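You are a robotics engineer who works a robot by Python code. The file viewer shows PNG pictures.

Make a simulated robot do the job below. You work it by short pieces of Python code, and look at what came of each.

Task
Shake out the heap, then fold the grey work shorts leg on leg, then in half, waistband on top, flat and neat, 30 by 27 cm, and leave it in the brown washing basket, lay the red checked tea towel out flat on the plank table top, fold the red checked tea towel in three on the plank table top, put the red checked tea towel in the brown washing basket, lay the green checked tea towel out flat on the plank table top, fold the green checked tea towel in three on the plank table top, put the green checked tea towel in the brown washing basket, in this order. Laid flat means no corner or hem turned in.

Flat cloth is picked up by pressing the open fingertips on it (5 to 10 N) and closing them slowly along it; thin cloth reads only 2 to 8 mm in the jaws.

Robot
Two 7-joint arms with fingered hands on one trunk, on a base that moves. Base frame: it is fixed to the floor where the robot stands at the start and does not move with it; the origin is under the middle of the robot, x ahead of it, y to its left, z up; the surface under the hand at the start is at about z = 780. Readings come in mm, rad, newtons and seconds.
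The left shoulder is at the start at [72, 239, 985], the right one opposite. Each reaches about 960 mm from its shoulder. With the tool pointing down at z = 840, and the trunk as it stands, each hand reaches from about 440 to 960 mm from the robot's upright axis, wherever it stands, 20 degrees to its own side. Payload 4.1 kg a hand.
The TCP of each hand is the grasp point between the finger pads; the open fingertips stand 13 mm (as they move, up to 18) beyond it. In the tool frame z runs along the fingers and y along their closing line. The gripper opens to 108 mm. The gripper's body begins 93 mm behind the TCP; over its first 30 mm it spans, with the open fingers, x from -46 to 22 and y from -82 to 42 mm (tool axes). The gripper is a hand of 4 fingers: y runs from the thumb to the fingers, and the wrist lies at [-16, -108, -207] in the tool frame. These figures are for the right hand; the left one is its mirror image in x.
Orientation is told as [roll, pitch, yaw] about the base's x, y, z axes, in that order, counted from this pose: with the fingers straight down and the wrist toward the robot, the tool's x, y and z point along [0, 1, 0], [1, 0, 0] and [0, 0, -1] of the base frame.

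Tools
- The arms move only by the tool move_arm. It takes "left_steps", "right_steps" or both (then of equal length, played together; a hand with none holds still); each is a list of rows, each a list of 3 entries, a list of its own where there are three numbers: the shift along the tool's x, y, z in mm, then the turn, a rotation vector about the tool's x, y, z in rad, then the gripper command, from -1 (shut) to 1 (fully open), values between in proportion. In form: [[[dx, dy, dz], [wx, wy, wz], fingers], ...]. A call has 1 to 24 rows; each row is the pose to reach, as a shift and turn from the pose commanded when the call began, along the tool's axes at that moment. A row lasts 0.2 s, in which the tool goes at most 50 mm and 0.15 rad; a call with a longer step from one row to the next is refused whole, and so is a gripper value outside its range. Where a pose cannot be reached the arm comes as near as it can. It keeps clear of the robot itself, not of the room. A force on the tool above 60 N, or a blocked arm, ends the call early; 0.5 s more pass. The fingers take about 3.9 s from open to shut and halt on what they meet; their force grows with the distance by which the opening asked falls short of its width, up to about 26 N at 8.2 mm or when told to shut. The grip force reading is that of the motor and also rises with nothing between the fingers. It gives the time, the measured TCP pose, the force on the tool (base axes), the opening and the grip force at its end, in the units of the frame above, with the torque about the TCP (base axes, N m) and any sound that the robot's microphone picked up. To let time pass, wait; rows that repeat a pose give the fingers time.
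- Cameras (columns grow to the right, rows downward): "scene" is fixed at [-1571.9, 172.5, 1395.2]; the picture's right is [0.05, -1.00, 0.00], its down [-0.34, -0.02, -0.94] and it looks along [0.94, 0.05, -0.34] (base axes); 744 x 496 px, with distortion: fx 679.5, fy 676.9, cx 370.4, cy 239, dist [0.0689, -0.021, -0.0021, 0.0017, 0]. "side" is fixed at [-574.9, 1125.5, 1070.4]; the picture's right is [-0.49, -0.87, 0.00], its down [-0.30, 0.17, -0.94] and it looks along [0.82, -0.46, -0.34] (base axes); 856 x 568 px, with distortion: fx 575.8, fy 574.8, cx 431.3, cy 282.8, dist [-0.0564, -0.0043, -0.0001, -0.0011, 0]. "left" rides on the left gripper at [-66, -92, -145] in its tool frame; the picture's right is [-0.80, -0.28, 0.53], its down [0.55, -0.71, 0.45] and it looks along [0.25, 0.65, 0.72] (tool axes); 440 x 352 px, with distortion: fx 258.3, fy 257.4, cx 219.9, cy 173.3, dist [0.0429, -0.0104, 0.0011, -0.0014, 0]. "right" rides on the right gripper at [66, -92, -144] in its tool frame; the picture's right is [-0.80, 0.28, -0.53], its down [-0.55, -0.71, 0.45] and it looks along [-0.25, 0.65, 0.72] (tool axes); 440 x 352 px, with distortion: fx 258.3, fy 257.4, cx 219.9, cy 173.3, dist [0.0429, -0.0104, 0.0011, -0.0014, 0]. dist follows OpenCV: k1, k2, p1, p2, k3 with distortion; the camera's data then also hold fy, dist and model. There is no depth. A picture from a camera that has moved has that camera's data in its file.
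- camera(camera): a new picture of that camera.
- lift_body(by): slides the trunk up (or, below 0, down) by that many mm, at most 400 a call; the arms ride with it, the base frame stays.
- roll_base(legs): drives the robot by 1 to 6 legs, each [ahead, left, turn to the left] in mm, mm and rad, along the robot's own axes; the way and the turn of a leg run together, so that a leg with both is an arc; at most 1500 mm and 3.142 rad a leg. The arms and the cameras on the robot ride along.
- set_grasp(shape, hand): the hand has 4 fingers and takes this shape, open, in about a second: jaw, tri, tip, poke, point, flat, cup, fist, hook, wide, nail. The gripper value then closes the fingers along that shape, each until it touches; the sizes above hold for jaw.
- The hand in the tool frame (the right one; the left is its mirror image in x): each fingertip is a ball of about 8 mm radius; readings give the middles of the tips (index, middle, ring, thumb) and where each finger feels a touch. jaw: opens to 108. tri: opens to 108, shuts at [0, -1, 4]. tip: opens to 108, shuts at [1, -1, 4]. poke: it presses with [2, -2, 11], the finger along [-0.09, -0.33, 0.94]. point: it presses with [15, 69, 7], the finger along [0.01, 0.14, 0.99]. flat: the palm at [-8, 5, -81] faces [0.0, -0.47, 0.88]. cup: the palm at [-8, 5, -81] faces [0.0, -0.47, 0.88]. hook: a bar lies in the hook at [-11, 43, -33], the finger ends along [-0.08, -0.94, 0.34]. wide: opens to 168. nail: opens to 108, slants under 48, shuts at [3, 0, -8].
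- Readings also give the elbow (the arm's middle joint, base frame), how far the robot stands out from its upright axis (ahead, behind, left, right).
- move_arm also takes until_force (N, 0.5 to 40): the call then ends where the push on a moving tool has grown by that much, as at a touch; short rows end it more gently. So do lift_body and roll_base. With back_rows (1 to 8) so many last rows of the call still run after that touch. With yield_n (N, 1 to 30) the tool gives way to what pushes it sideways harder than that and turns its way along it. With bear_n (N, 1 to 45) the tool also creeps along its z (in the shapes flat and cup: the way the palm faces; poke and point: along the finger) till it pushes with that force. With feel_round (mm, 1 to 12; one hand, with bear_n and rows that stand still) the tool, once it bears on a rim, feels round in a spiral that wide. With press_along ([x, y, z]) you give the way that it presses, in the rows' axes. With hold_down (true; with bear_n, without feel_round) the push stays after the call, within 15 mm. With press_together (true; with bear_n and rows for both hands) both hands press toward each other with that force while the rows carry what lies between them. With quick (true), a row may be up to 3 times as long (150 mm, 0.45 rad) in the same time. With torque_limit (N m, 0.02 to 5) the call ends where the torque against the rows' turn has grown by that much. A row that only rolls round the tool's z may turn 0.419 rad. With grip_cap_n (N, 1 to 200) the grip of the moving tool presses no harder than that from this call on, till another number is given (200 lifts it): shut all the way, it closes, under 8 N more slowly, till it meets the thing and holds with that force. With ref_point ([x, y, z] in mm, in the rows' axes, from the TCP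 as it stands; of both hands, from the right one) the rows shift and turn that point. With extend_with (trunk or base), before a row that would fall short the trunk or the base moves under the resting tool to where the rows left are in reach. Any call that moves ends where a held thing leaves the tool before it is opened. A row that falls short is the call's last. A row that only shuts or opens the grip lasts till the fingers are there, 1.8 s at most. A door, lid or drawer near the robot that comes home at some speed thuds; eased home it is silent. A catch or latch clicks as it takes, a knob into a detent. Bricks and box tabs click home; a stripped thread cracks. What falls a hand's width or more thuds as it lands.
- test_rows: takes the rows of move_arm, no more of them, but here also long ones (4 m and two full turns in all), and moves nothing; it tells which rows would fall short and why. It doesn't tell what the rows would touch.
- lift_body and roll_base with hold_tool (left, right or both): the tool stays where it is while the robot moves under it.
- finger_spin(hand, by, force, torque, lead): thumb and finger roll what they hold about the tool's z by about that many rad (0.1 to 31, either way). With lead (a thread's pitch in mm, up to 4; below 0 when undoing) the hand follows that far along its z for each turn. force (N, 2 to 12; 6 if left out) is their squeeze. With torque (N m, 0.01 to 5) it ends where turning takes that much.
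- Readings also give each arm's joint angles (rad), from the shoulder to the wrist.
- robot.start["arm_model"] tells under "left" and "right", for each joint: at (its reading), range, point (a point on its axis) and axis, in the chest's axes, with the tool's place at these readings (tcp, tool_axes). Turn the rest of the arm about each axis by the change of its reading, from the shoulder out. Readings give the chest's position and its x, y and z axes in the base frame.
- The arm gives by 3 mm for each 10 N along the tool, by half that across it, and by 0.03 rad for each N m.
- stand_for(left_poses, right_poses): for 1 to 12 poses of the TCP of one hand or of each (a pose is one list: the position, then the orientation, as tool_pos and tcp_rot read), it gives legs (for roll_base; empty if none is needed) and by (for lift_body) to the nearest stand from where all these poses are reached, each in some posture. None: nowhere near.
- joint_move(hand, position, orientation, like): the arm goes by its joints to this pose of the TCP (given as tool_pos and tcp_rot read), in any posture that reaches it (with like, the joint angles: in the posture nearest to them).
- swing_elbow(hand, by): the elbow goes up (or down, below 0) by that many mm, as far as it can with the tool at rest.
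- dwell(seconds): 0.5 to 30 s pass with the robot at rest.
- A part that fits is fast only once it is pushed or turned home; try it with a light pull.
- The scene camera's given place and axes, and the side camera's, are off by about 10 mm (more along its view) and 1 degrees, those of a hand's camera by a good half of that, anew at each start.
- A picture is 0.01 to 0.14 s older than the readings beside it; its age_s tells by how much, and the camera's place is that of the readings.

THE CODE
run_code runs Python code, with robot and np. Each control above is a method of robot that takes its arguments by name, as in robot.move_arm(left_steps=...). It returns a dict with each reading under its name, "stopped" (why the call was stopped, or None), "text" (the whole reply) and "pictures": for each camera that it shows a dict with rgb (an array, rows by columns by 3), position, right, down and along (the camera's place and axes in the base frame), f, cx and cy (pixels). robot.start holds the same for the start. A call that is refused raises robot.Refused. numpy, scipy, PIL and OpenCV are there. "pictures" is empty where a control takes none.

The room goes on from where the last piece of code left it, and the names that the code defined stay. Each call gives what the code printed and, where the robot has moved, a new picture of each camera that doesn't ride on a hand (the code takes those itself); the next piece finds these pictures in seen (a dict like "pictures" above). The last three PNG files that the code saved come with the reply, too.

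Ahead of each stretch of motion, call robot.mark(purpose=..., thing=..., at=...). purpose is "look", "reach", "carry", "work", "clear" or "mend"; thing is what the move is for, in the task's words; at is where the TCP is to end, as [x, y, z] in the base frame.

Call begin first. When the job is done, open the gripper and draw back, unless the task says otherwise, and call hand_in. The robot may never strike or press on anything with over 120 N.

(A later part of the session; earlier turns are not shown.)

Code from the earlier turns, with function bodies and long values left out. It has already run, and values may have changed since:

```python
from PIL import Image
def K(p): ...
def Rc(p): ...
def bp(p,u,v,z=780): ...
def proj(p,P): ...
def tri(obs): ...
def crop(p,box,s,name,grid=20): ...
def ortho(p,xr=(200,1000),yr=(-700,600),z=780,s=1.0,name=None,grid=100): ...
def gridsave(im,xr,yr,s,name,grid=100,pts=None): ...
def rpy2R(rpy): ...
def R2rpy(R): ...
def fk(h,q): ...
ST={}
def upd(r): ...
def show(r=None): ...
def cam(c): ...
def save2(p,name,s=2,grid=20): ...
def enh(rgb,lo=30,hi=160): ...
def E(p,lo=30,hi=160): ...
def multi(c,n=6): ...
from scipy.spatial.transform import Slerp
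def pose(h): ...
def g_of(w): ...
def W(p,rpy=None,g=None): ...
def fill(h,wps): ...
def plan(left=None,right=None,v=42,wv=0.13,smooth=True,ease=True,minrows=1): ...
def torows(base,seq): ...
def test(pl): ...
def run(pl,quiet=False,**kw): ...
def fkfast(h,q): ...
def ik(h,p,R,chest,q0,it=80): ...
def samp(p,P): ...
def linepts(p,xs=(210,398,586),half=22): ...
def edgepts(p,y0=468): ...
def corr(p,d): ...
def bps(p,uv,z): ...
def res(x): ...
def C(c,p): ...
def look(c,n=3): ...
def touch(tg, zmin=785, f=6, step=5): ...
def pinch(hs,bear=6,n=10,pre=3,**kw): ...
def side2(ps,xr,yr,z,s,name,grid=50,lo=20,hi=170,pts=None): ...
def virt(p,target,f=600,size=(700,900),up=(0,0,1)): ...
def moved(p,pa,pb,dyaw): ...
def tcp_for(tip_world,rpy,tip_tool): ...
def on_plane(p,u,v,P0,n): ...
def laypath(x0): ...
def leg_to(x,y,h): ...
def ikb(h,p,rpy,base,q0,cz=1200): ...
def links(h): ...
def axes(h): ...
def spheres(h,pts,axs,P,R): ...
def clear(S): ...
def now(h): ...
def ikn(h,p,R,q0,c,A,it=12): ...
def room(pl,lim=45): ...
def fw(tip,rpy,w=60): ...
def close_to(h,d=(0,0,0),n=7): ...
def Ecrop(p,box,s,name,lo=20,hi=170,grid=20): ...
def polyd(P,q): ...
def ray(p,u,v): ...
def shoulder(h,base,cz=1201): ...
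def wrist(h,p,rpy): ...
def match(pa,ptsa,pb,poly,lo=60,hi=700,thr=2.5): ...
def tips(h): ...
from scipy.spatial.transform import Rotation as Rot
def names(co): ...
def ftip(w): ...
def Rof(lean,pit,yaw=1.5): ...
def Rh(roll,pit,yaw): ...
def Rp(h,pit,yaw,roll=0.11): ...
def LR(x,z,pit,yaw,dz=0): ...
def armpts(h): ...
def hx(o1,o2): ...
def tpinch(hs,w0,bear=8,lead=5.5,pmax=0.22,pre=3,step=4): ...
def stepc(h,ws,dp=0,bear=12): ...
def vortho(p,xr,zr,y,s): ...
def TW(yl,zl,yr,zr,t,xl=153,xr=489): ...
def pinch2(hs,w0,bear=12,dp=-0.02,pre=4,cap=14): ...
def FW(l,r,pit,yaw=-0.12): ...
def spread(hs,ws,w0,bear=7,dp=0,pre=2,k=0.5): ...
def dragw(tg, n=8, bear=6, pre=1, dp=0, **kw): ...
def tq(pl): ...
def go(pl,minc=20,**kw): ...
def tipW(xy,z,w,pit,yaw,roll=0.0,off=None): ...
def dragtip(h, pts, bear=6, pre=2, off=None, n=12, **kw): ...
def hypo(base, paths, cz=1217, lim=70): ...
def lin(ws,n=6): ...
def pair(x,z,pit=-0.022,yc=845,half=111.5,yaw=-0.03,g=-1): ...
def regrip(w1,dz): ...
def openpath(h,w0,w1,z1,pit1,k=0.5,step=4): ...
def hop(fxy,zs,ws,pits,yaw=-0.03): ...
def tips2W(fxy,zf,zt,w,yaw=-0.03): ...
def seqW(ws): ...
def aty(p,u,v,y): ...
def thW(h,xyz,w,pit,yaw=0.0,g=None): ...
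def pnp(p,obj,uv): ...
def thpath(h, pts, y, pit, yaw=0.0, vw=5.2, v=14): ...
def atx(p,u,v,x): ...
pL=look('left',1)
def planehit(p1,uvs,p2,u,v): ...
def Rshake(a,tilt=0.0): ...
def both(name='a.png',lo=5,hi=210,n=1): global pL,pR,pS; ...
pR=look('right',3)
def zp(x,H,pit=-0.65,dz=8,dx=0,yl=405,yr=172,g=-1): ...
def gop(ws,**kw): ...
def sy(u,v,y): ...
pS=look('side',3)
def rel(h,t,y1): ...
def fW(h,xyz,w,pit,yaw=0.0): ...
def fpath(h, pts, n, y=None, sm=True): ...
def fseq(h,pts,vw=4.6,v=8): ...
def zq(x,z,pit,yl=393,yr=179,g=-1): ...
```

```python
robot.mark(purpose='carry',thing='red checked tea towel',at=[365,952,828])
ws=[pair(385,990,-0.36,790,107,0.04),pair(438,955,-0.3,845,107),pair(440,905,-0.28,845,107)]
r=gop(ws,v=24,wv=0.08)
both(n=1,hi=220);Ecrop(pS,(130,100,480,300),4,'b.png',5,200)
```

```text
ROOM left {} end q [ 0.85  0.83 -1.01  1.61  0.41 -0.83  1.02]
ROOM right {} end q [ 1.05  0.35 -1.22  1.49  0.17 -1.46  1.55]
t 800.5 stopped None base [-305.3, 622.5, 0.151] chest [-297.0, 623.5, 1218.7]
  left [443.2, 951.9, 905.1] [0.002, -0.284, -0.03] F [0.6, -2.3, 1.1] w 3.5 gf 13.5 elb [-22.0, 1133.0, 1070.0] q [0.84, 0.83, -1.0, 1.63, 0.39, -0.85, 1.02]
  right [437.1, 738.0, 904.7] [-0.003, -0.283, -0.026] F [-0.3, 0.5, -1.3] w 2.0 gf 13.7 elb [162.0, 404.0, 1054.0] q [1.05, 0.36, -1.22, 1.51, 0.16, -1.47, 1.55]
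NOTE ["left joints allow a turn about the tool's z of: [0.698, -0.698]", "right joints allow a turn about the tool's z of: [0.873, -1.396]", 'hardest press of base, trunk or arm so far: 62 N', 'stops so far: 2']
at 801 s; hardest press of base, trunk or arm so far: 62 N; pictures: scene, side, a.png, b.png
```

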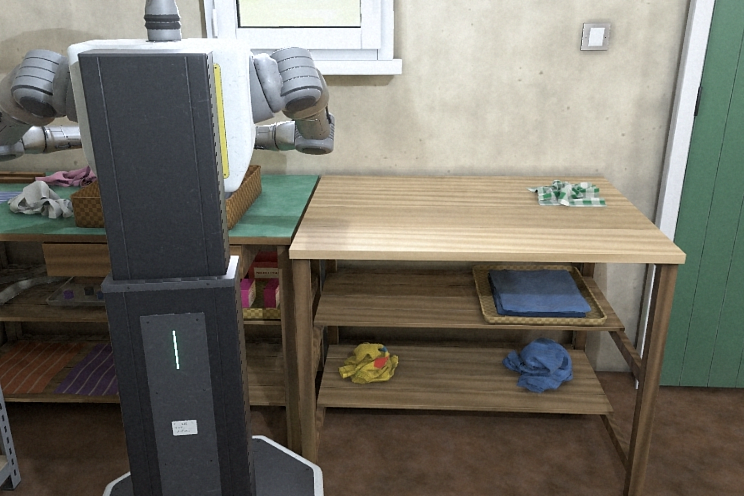

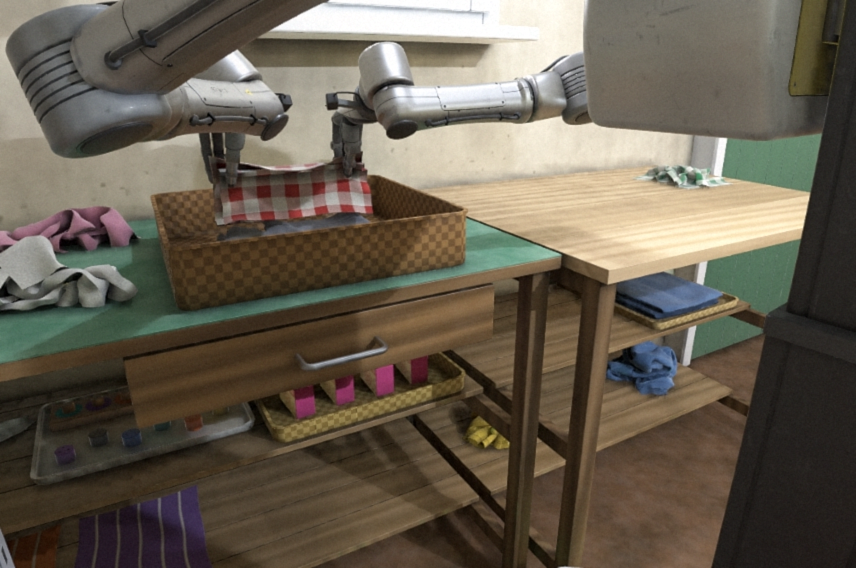

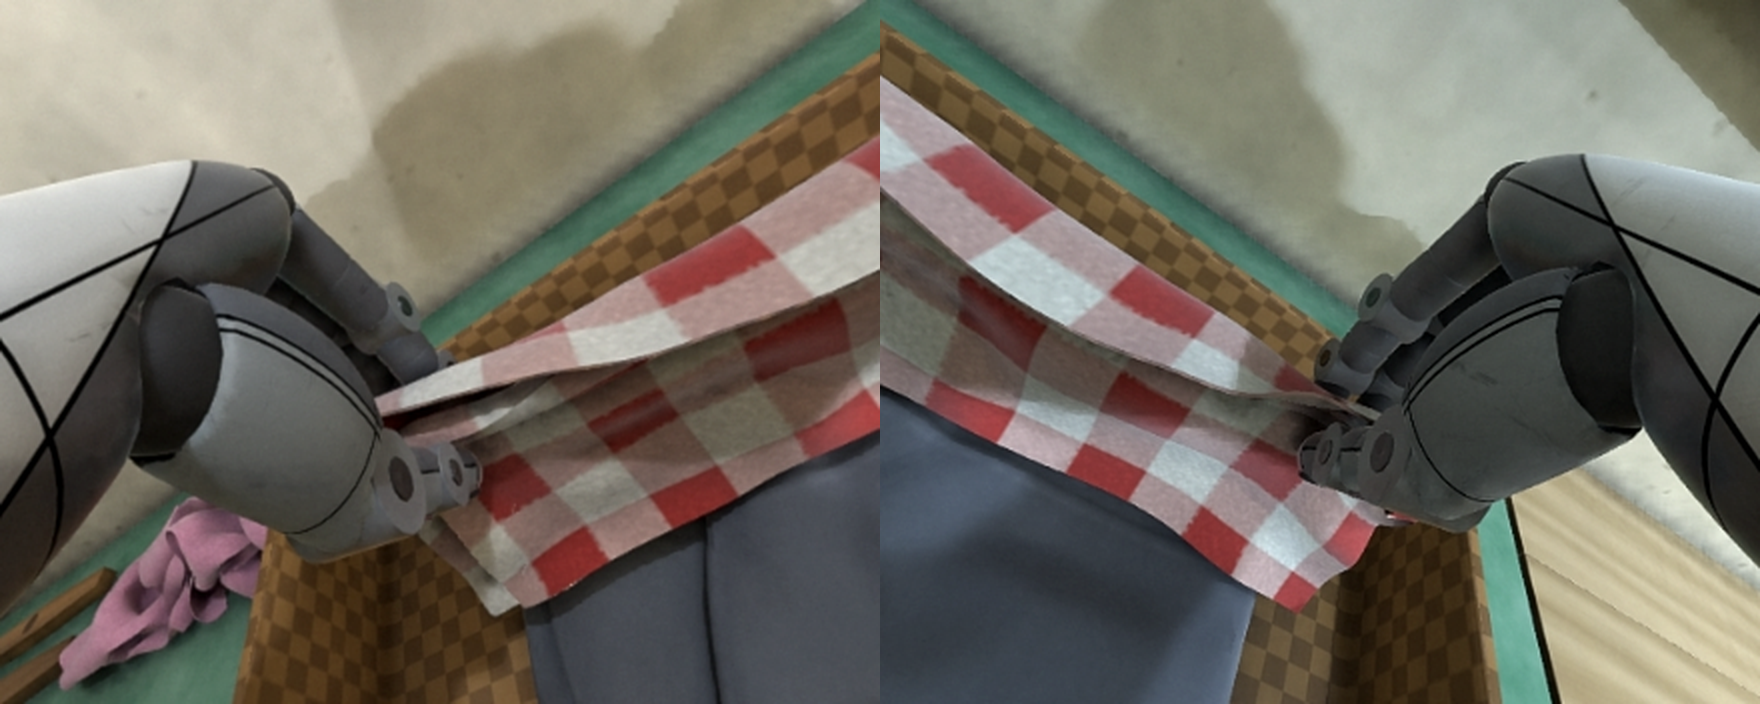

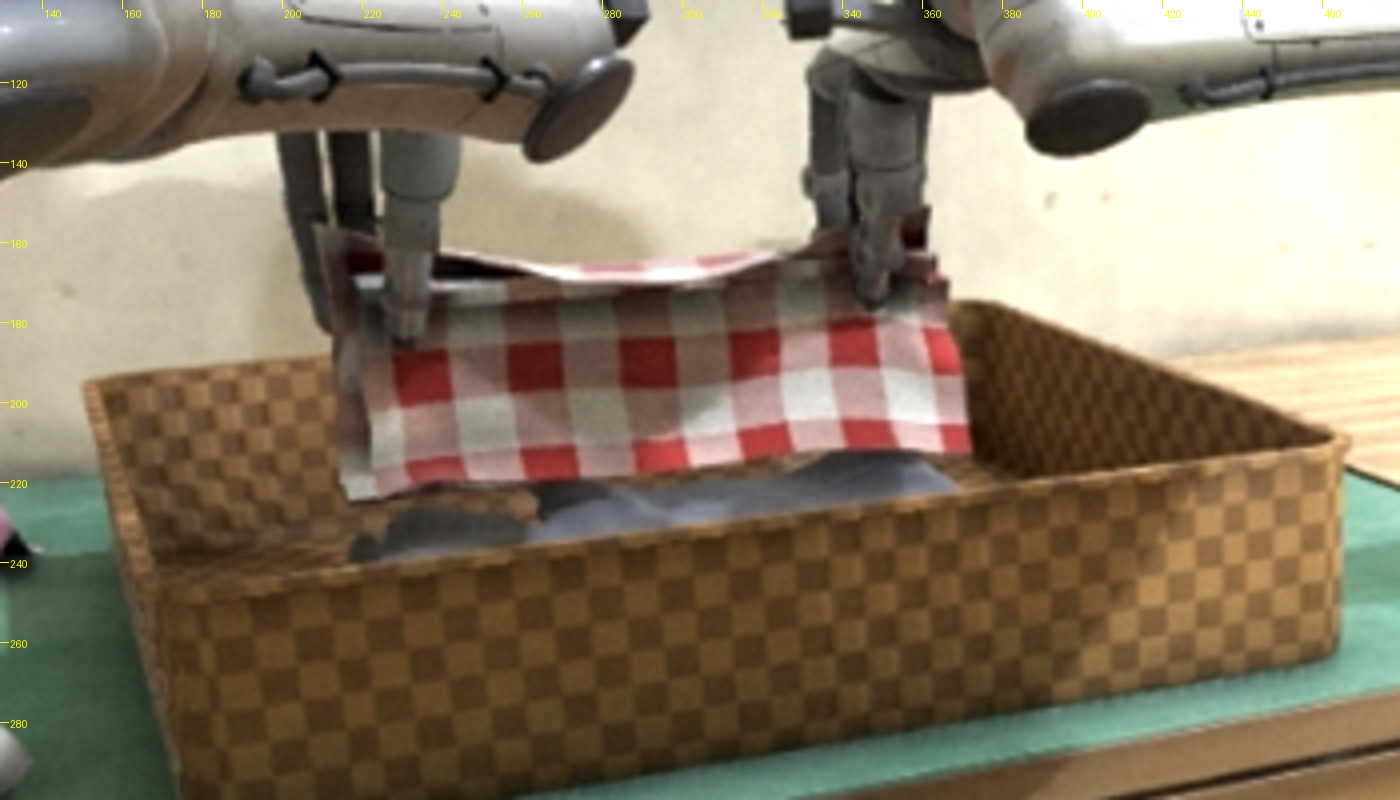

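```python
ws=[pair(426,891,-0.28,848,107),pair(404,882,-0.27,848,107),pair(385,868,-0.25,848,107),pair(371,850,-0.23,848,107),pair(363,832,-0.21,848,107)]
r=gop(ws,v=11,minc=10)
both(n=1,hi=200);Ecrop(pS,(130,100,480,300),4,'b.png',5,200)
```

```text
ROOM left {'bk_near': (41, 'wrist', 10)} end q [ 0.67  0.88 -1.02  1.75  0.3  -0.86  1.08]
ROOM right {'bk_near': (34, 'wrist', 10), 'bk_right': (44, 'fore', 10)} end q [ 0.92  0.33 -1.29  1.6   0.1  -1.53  1.63]
t 804.2 stopped None base [-305.3, 622.5, 0.151] chest [-297.7, 623.7, 1218.7]
  left [366.0, 954.7, 832.5] [-0.004, -0.209, -0.031] F [1.5, -0.6, 2.7] w 3.5 gf 14.3 elb [-75.0, 1153.0, 1038.0] q [0.67, 0.88, -1.01, 1.76, 0.3, -0.86, 1.08]
  right [359.1, 741.9, 833.4] [0.0, -0.208, -0.033] F [0.4, 0.7, 0.2] w 2.0 gf 13.7 elb [131.0, 399.1, 1003.0] q [0.91, 0.33, -1.27, 1.61, 0.09, -1.54, 1.62]
NOTE ["left joints allow a turn about the tool's z of: [0.698, -0.698]", "right joints allow a turn about the tool's z of: [0.873, -1.571]", 'hardest press of base, trunk or arm so far: 62 N', 'stops so far: 2']
at 804 s; hardest press of base, trunk or arm so far: 62 N; pictures: scene, side, a.png, b.png
```

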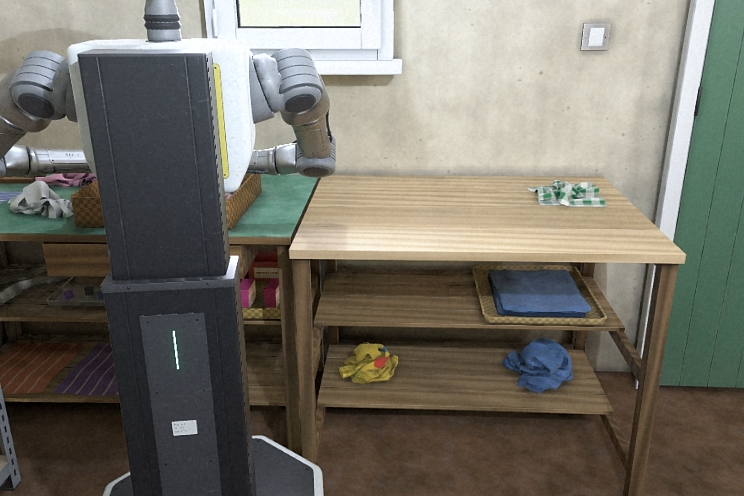

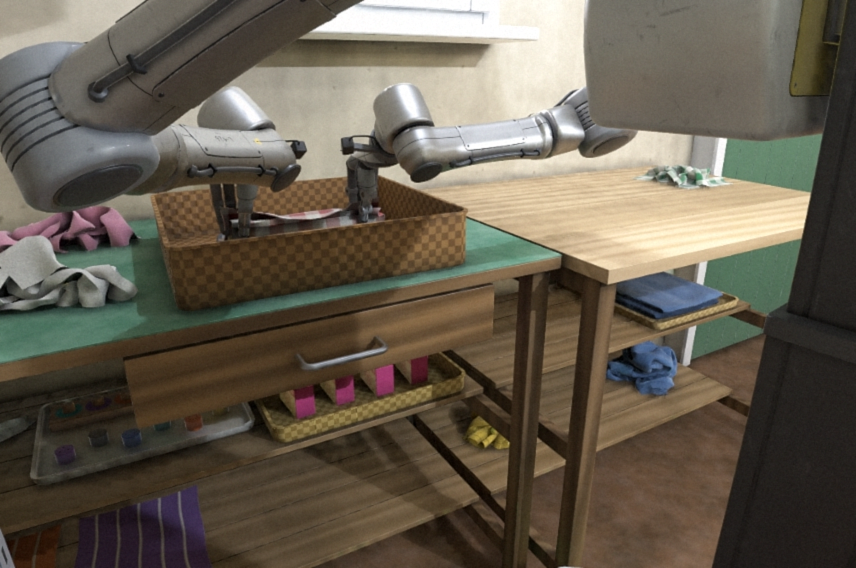

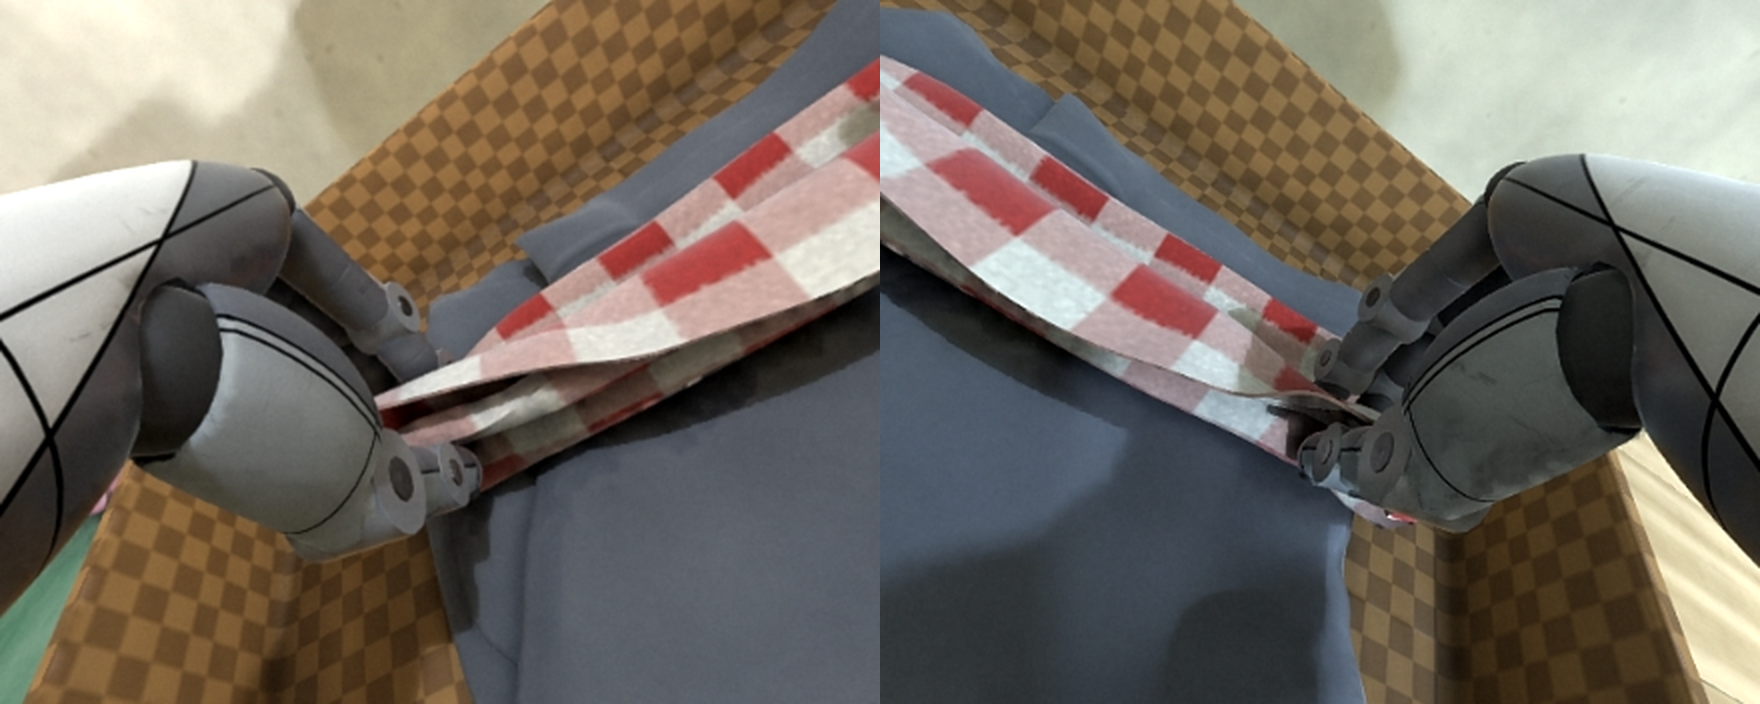

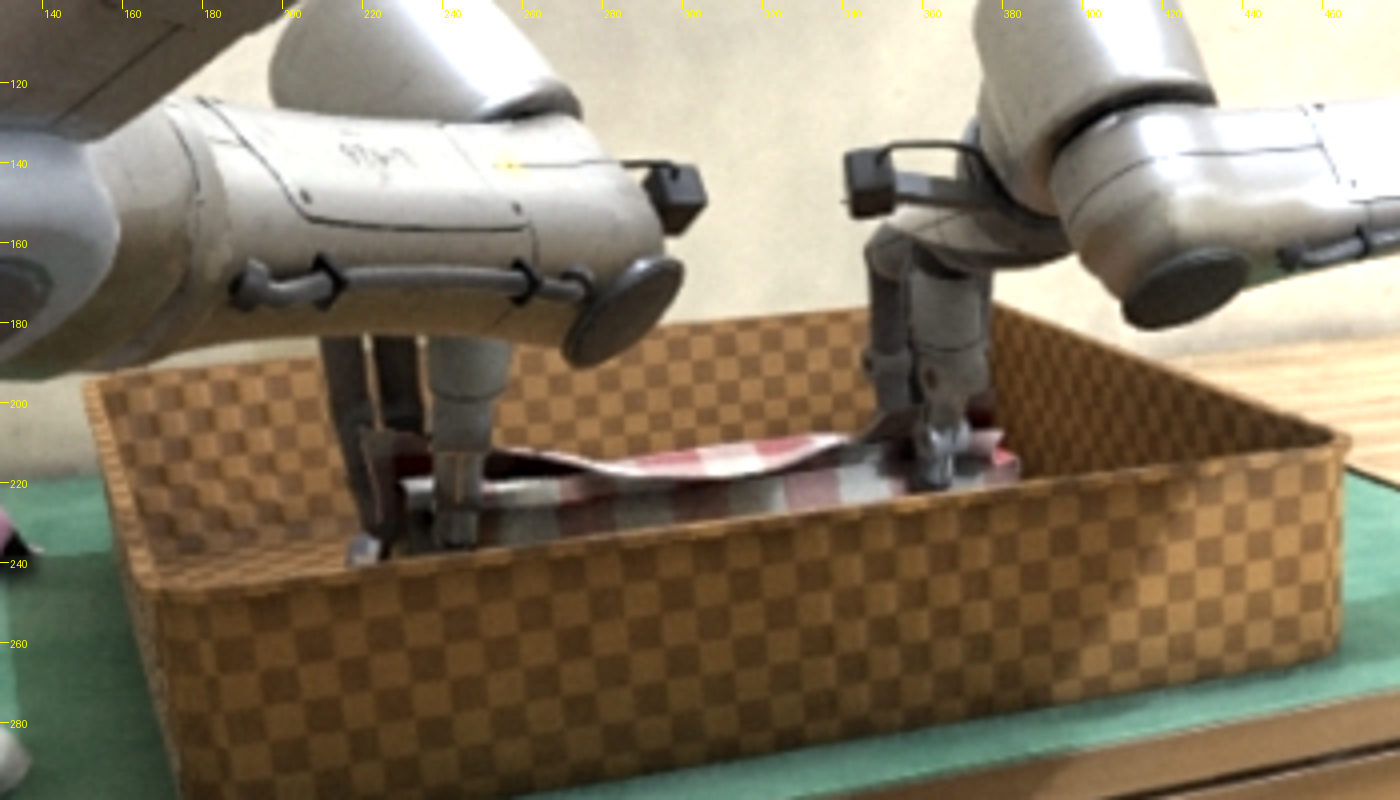

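```python
robot.mark(purpose='clear',thing='red checked tea towel',at=[335,955,950])
r=run({h:[(pose(h)[0],pose(h)[1],g_of(14))] for h in ('left','right')},quiet=True);print(ST['left_grip_width'],ST['right_grip_width'])
seq=[pair(363-dx,z,pit,848,107,g=g_of(w)) for dx,z,pit,w in [(3,832,-0.21,18),(7,832,-0.21,22),(11,833,-0.2,26),(15,833,-0.2,30),(19,834,-0.19,34),(23,835,-0.19,38),(27,837,-0.18,42),(31,839,-0.18,46),(35,843,-0.17,50),(38,850,-0.17,52),(41,862,-0.16,52),(43,880,-0.14,52),(43,902,-0.12,52),(42,926,-0.1,52),(40,945,-0.08,52),(39,955,-0.07,52)]]
r=go({'left':[s[0] for s in seq],'right':[s[1] for s in seq]},minc=15)
both(n=2,hi=200);Ecrop(pS,(130,100,480,300),4,'b.png',5,200)
```

```text
NOTE ["left joints allow a turn about the tool's z of: [0.698, -0.698]", "right joints allow a turn about the tool's z of: [0.873, -1.571]", 'hardest press of base, trunk or arm so far: 62 N', 'stops so far: 2']
15.2 16.4
ROOM left {'bk_near': (41, 'wrist', 0)} end q [ 0.86  1.06 -0.98  2.03  0.69 -1.14  1.03]
ROOM right {'bk_near': (35, 'wrist', 0), 'bk_right': (44, 'fore', 0)} end q [ 1.02  0.34 -1.07  1.85  0.35 -1.86  1.51]
t 808.9 stopped None base [-305.3, 622.5, 0.151] chest [-297.7, 623.7, 1218.8]
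  left [327.2, 954.9, 955.4] [0.004, -0.072, -0.031] F [-1.0, -3.2, -0.4] w 49.3 gf 0.0 elb [-63.0, 1188.0, 1129.0] q [0.86, 1.06, -0.98, 2.04, 0.68, -1.16, 1.04]
  right [320.7, 740.6, 954.5] [-0.002, -0.073, -0.028] F [-0.6, -0.4, -0.6] w 51.1 gf 0.0 elb [159.0, 406.0, 1047.0] q [1.02, 0.35, -1.08, 1.87, 0.36, -1.86, 1.53]
NOTE ["left joints allow a turn about the tool's z of: [3.84, -0.698]", "right joints allow a turn about the tool's z of: [1.222, -4.538]", 'hardest press of base, trunk or arm so far: 62 N', 'stops so far: 2']
at 809 s; hardest press of base, trunk or arm so far: 62 N; pictures: scene, side, a.png, b.png
```

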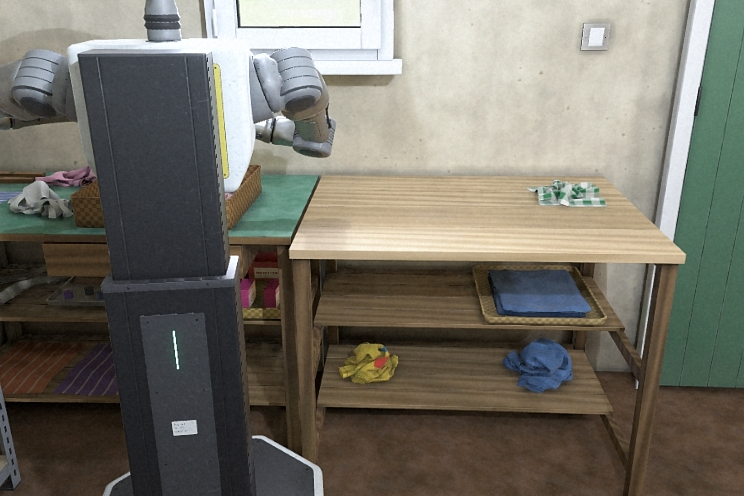

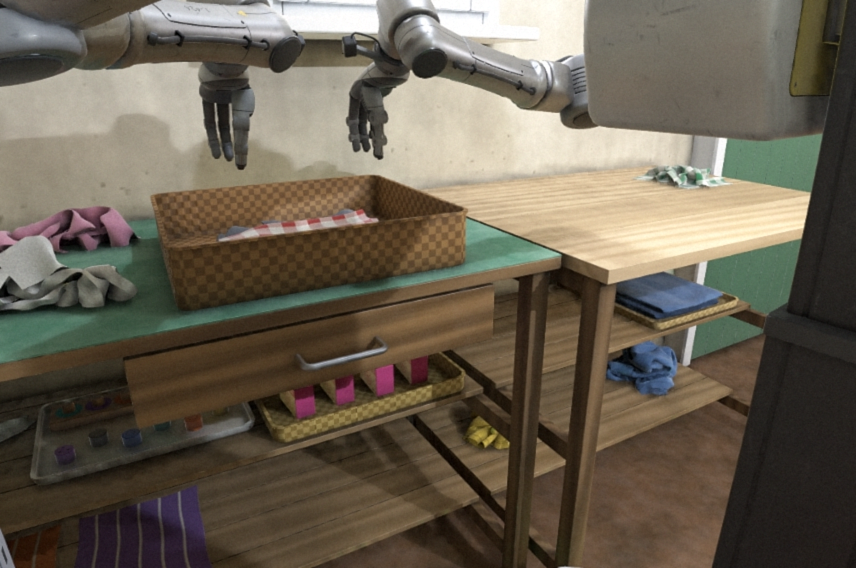

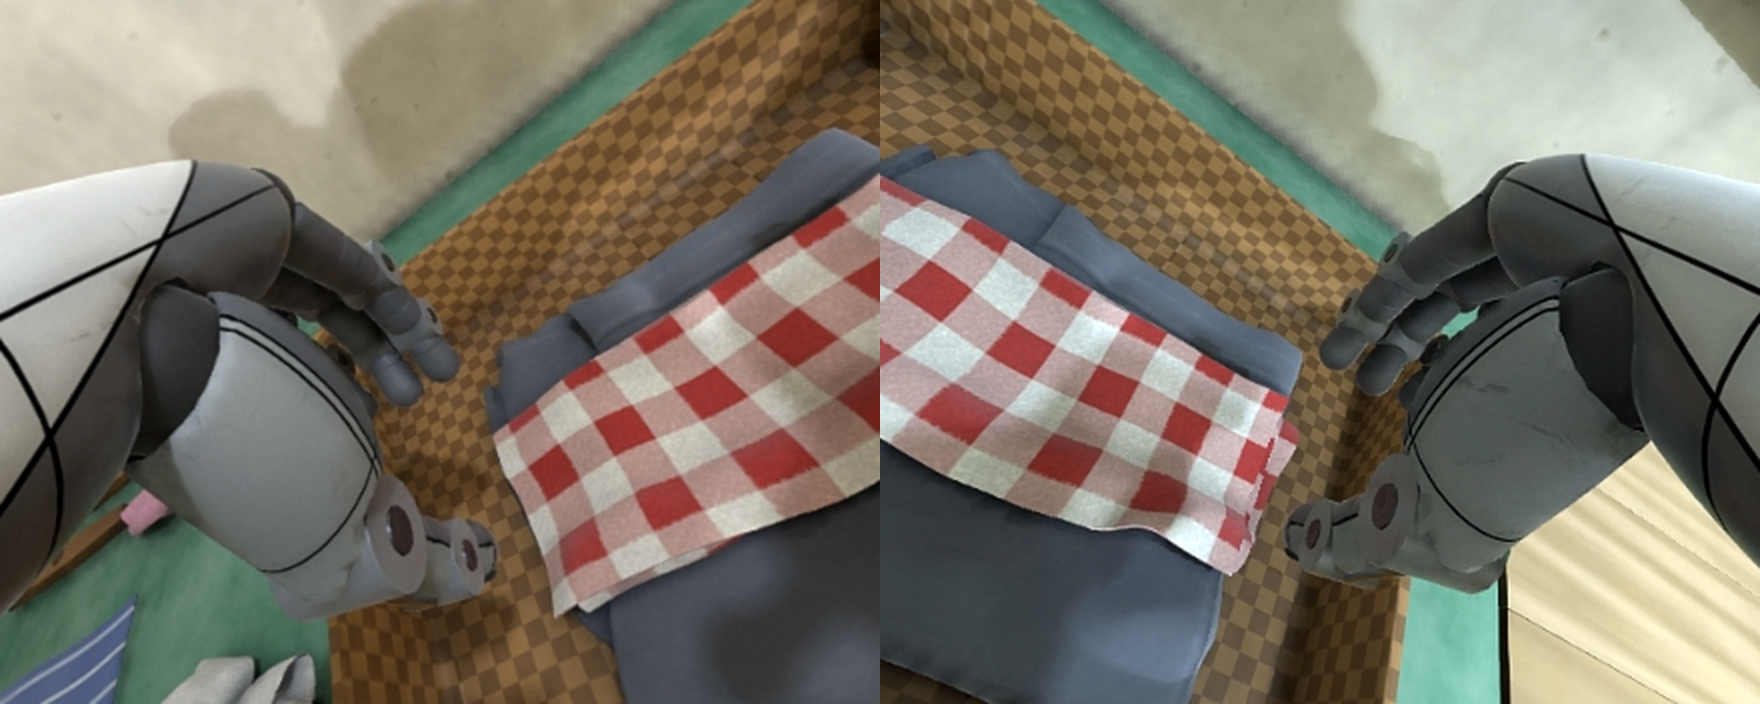

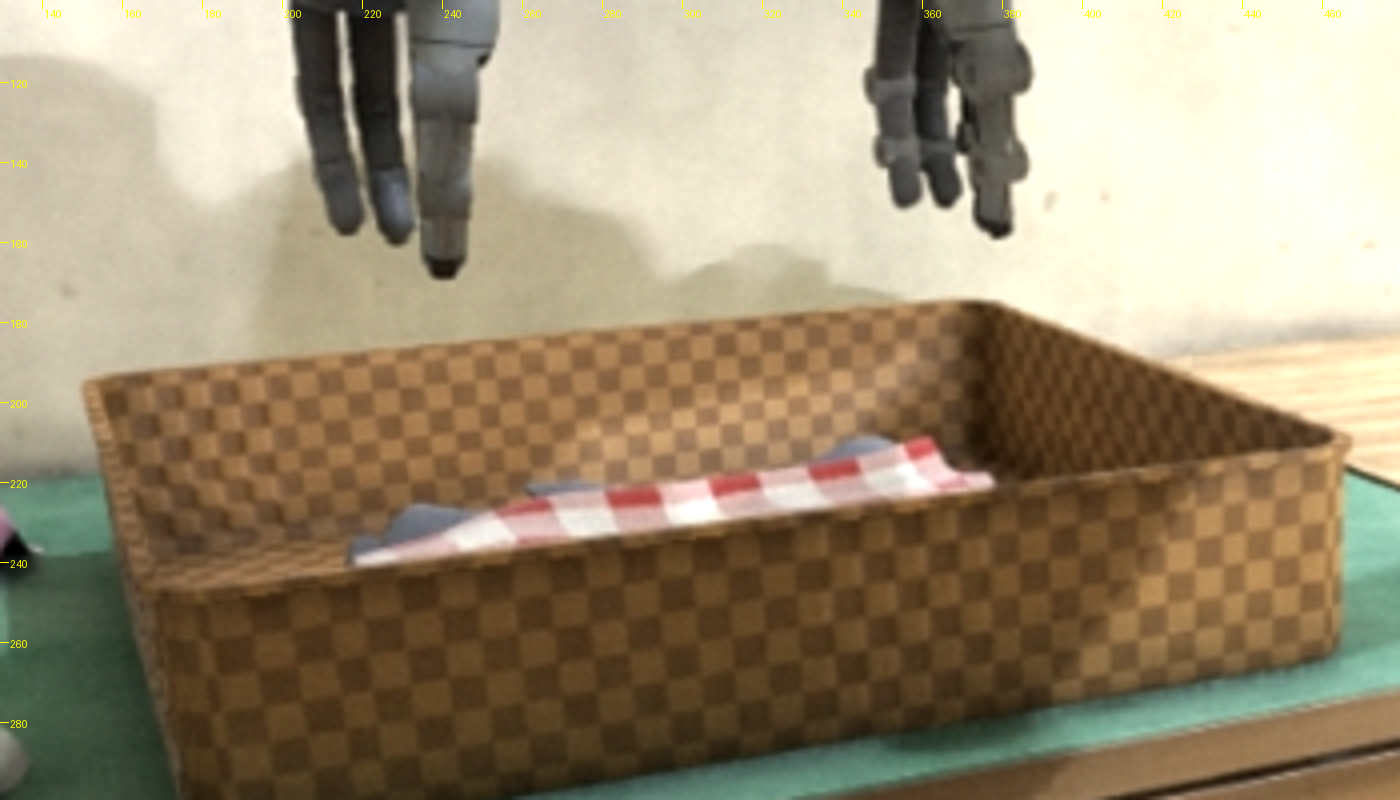

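```python
xr=(200,540);yr=(660,1030);ims=[]
for p in (pL,pR):
    gridsave(ortho(E(p,5,200),xr,yr,z=818,s=2.3),xr,yr,2.3,'/tmp/t.png',20,None);ims.append(np.array(Image.open('/tmp/t.png')))
Image.fromarray(np.hstack(ims)).save('a.png')
RED_L,RED_R=pL,pR
pC=look('scene',5);pS=look('side',5)
Ecrop(pC,(515,165,620,220),14,'b.png',5,250);Ecrop(pS,(630,150,740,200),14,'c.png',5,250)
```

```text
at 809 s; hardest press of base, trunk or arm so far: 62 N; pictures: a.png, b.png, c.png
```

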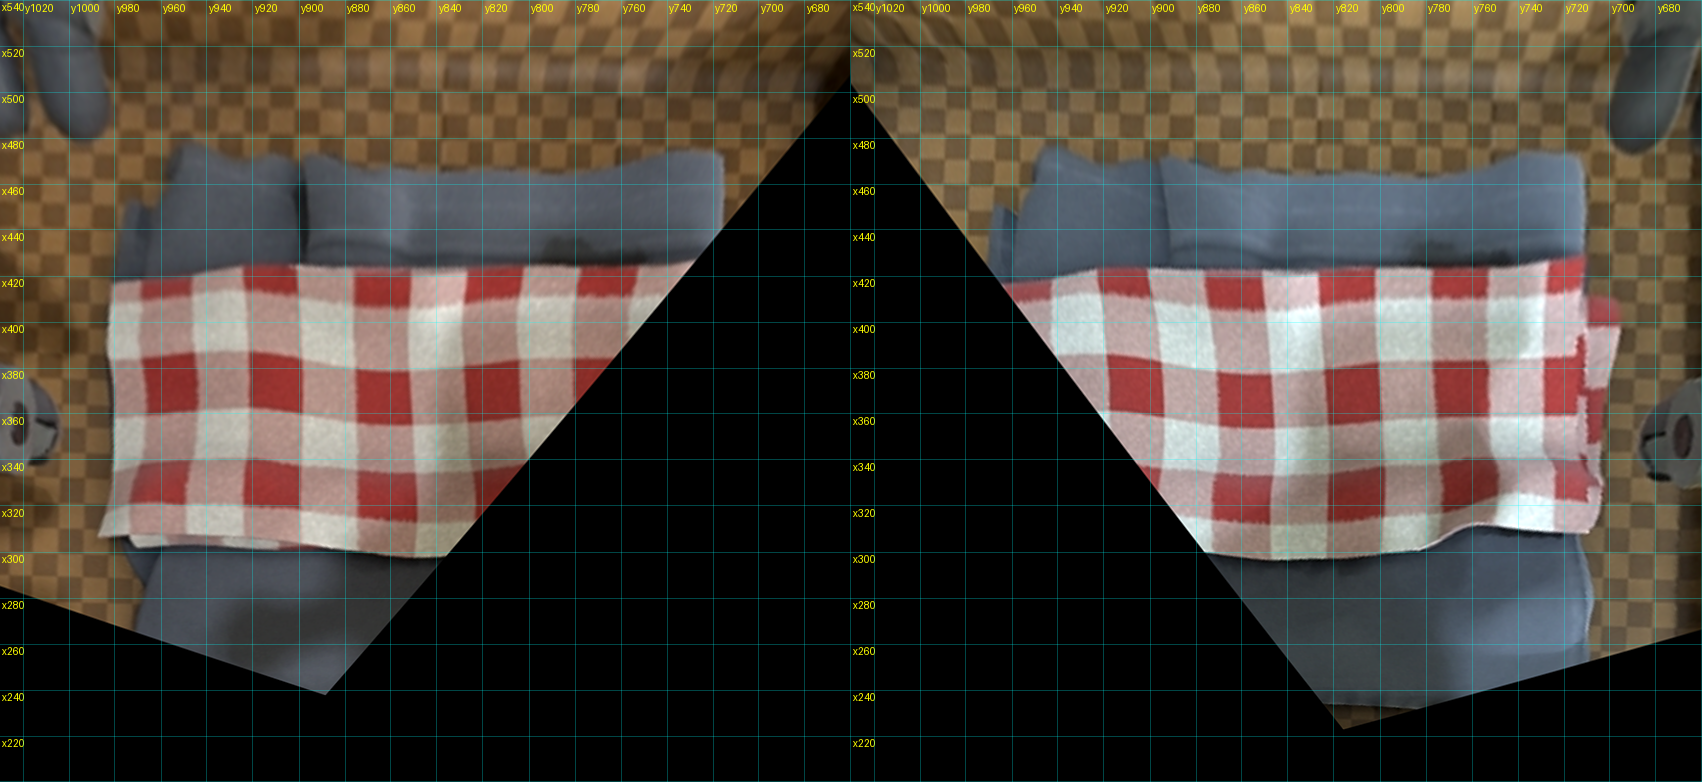

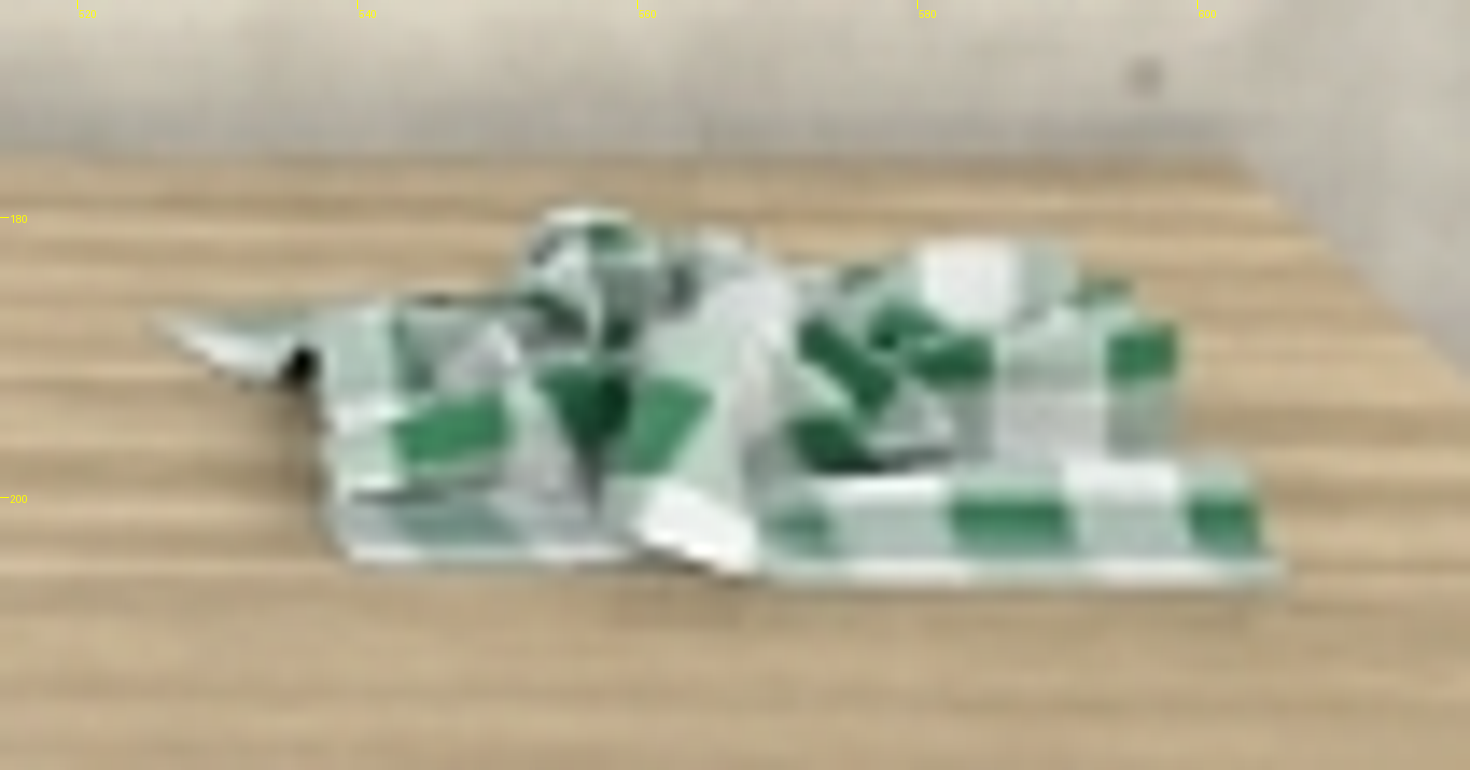

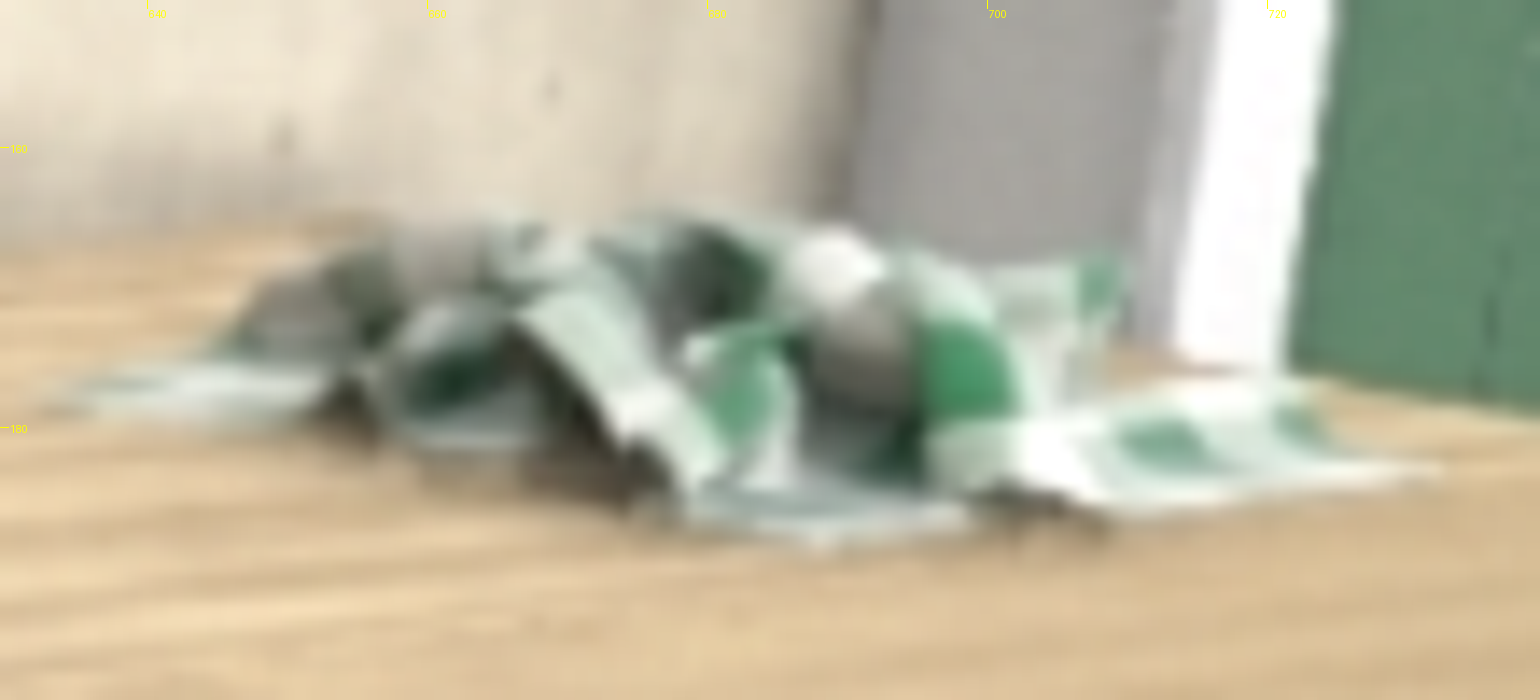

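```python
def pth(ws,n=5):
    s=[]
    for a,b in zip(ws[:-1],ws[1:]):
        sl=Slerp([0,1],Rot.from_matrix([a[1],b[1]]));s+=[(a[0]+(b[0]-a[0])*f,sl(f).as_matrix()) for f in np.linspace(0,1,n)]
    return s
for bx in(-480,-510):
    Ls=[W([bx+630,-200,955],[0,-0.07,0]),W([452,-275,808],[0,-0.36,-0.33])];Rs=[W([bx+630,-420,955],[0,-0.07,0]),W([446,-400,808],[0,-0.36,0.33])]
    hypo((bx,-315,0),{'left':pth(Ls),'right':pth(Rs)})
    Ls+=[W([100,-185,808],[0,-0.36,0]),W([0,-185,750],[0,-0.9,0]),W([12,-185,770],[0,-1.15,0])];Rs+=[W([100,-405,808],[0,-0.36,0]),W([0,-405,750],[0,-0.9,0]),W([12,-405,770],[0,-1.15,0])]
    hypo((bx,-315,0),{'left':pth(Ls),'right':pth(Rs)})
```

```text
(-480, -315, 0) left {} elbow y -154.0 126.0 q [ 1.27  0.06 -2.23  0.26  1.5  -0.01  0.89]
(-480, -315, 0) right {} elbow y -735.0 -504.0 q [ 1.23  0.15 -1.69  0.32  1.39 -0.11  0.46]
(-480, -315, 0) left {'table': (42, 'palm', 12)} elbow y -303.0 126.0 q [-1.15 -0.4  -2.57  0.03 -2.86 -2.01  3.  ]
(-480, -315, 0) right {'table': (42, 'palm', 12)} elbow y -811.0 -316.0 q [ 1.49 -0.4  -2.57  1.98  0.94 -2.01 -2.54]
(-510, -315, 0) left {} elbow y -167.0 126.0 q [ 1.3   0.04 -2.16  0.3   2.01 -0.09  0.33]
(-510, -315, 0) right {} elbow y -735.0 -507.0 q [ 1.28  0.14 -2.19  0.32  1.52  0.02  0.82]
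(-510, -315, 0) left {'table': (42, 'palm', 12)} elbow y -241.0 176.0 q [-1.15  2.57  2.06  2.51 -2.86 -1.96 -3.  ]
(-510, -315, 0) right {'table': (42, 'palm', 12)} elbow y -809.0 -467.0 q [ 1.27  0.   -2.57  1.77  0.19 -2.01 -3.  ]
at 809 s; hardest press of base, trunk or arm so far: 62 N; pictures: none, as the robot has not moved
```

```python
bx=-340
Ls=[W([bx+630,-200,955],[0,-0.07,0]),W([452,-275,808],[0,-0.36,-0.33])];Rs=[W([bx+630,-420,955],[0,-0.07,0]),W([446,-400,808],[0,-0.36,0.33])]
hypo((bx,-320,0),{'left':pth(Ls),'right':pth(Rs)})
robot.mark(purpose='reach',thing='green checked tea towel',at=[340,-255,925])
# the hands stand 142 mm left of the body's axis: centre them while leaving the basket
print(leg_to(bx,-320,0))
upd(robot.roll_base(legs=[leg_to(-375,380,0.05),[0,0,0]][:1]+[])) if False else None
b=np.array(ST['robot x, y, heading']);Z=Rot.from_euler('z',-b[2]).as_matrix()
print([ (Z@(pose(h)[0]-np.r_[b[:2],0])).round(0) for h in ('left','right')],[ (Z@(np.array(ST[h+'_elbow'])-np.r_[b[:2],0])).round(0) for h in ('left','right')],ST['stands out'])
```

```text
(-340, -320, 0) left {} elbow y 25.0 125.0 q [ 0.87  0.48 -1.19  1.28  0.07 -0.64  1.22]
(-340, -320, 0) right {} elbow y -736.0 -690.0 q [ 0.8   0.53 -1.1   1.35  0.1  -0.64  1.1 ]
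[-105.8, -938.1, -0.151]
[array([675., 233., 955.]), array([637.,  23., 954.])] [array([ 325.,  523., 1129.]), array([ 426., -284., 1047.])] [740.0, 290.0, 600.0, 340.0]
at 809 s; hardest press of base, trunk or arm so far: 62 N; pictures: none, as the robot has not moved
```

```python
upd(robot.roll_base(legs=[leg_to(-340,-320,0)]))
pl=plan(left=[W([385,-250,915],[0,-0.2,-0.25],g_of(56))],right=[W([380,-425,915],[0,-0.2,0.25],g_of(56))],v=30)
r=go(pl)
both(n=3,hi=235)
xr=(340,700);yr=(-520,-160);ims=[]
for p in (pL,pR):
    gridsave(ortho(E(p,5,240),xr,yr,z=786,s=2.4),xr,yr,2.4,'/tmp/t.png',20,None);ims.append(np.array(Image.open('/tmp/t.png')))
Image.fromarray(np.hstack(ims)).save('b.png')
```

```text
ROOM left {} end q [ 0.91  0.69 -1.09  1.82  0.39 -1.12  1.11]
ROOM right {} end q [ 0.89  0.72 -1.08  1.87  0.37 -1.16  1.14]
t 816.6 stopped None base [-325.1, -344.2, 0.018] chest [-319.8, -342.8, 1218.6]
  left [384.7, -250.8, 914.6] [0.002, -0.197, -0.251] F [1.5, 0.1, 0.7] w 54.3 gf 0.0 elb [50.0, 80.0, 1061.0] q [0.91, 0.69, -1.09, 1.83, 0.39, -1.14, 1.1]
  right [380.0, -425.2, 914.3] [-0.002, -0.195, 0.248] F [0.8, 0.3, 1.1] w 55.2 gf 0.1 elb [58.0, -762.0, 1057.0] q [0.88, 0.72, -1.07, 1.88, 0.36, -1.18, 1.13]
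NOTE ["left joints allow a turn about the tool's z of: [3.665, -1.047]", "right joints allow a turn about the tool's z of: [1.047, -3.84]", 'hardest press of base, trunk or arm so far: 62 N', 'stops so far: 2']
at 817 s; hardest press of base, trunk or arm so far: 62 N; pictures: scene, side, a.png, t.png, b.png
```

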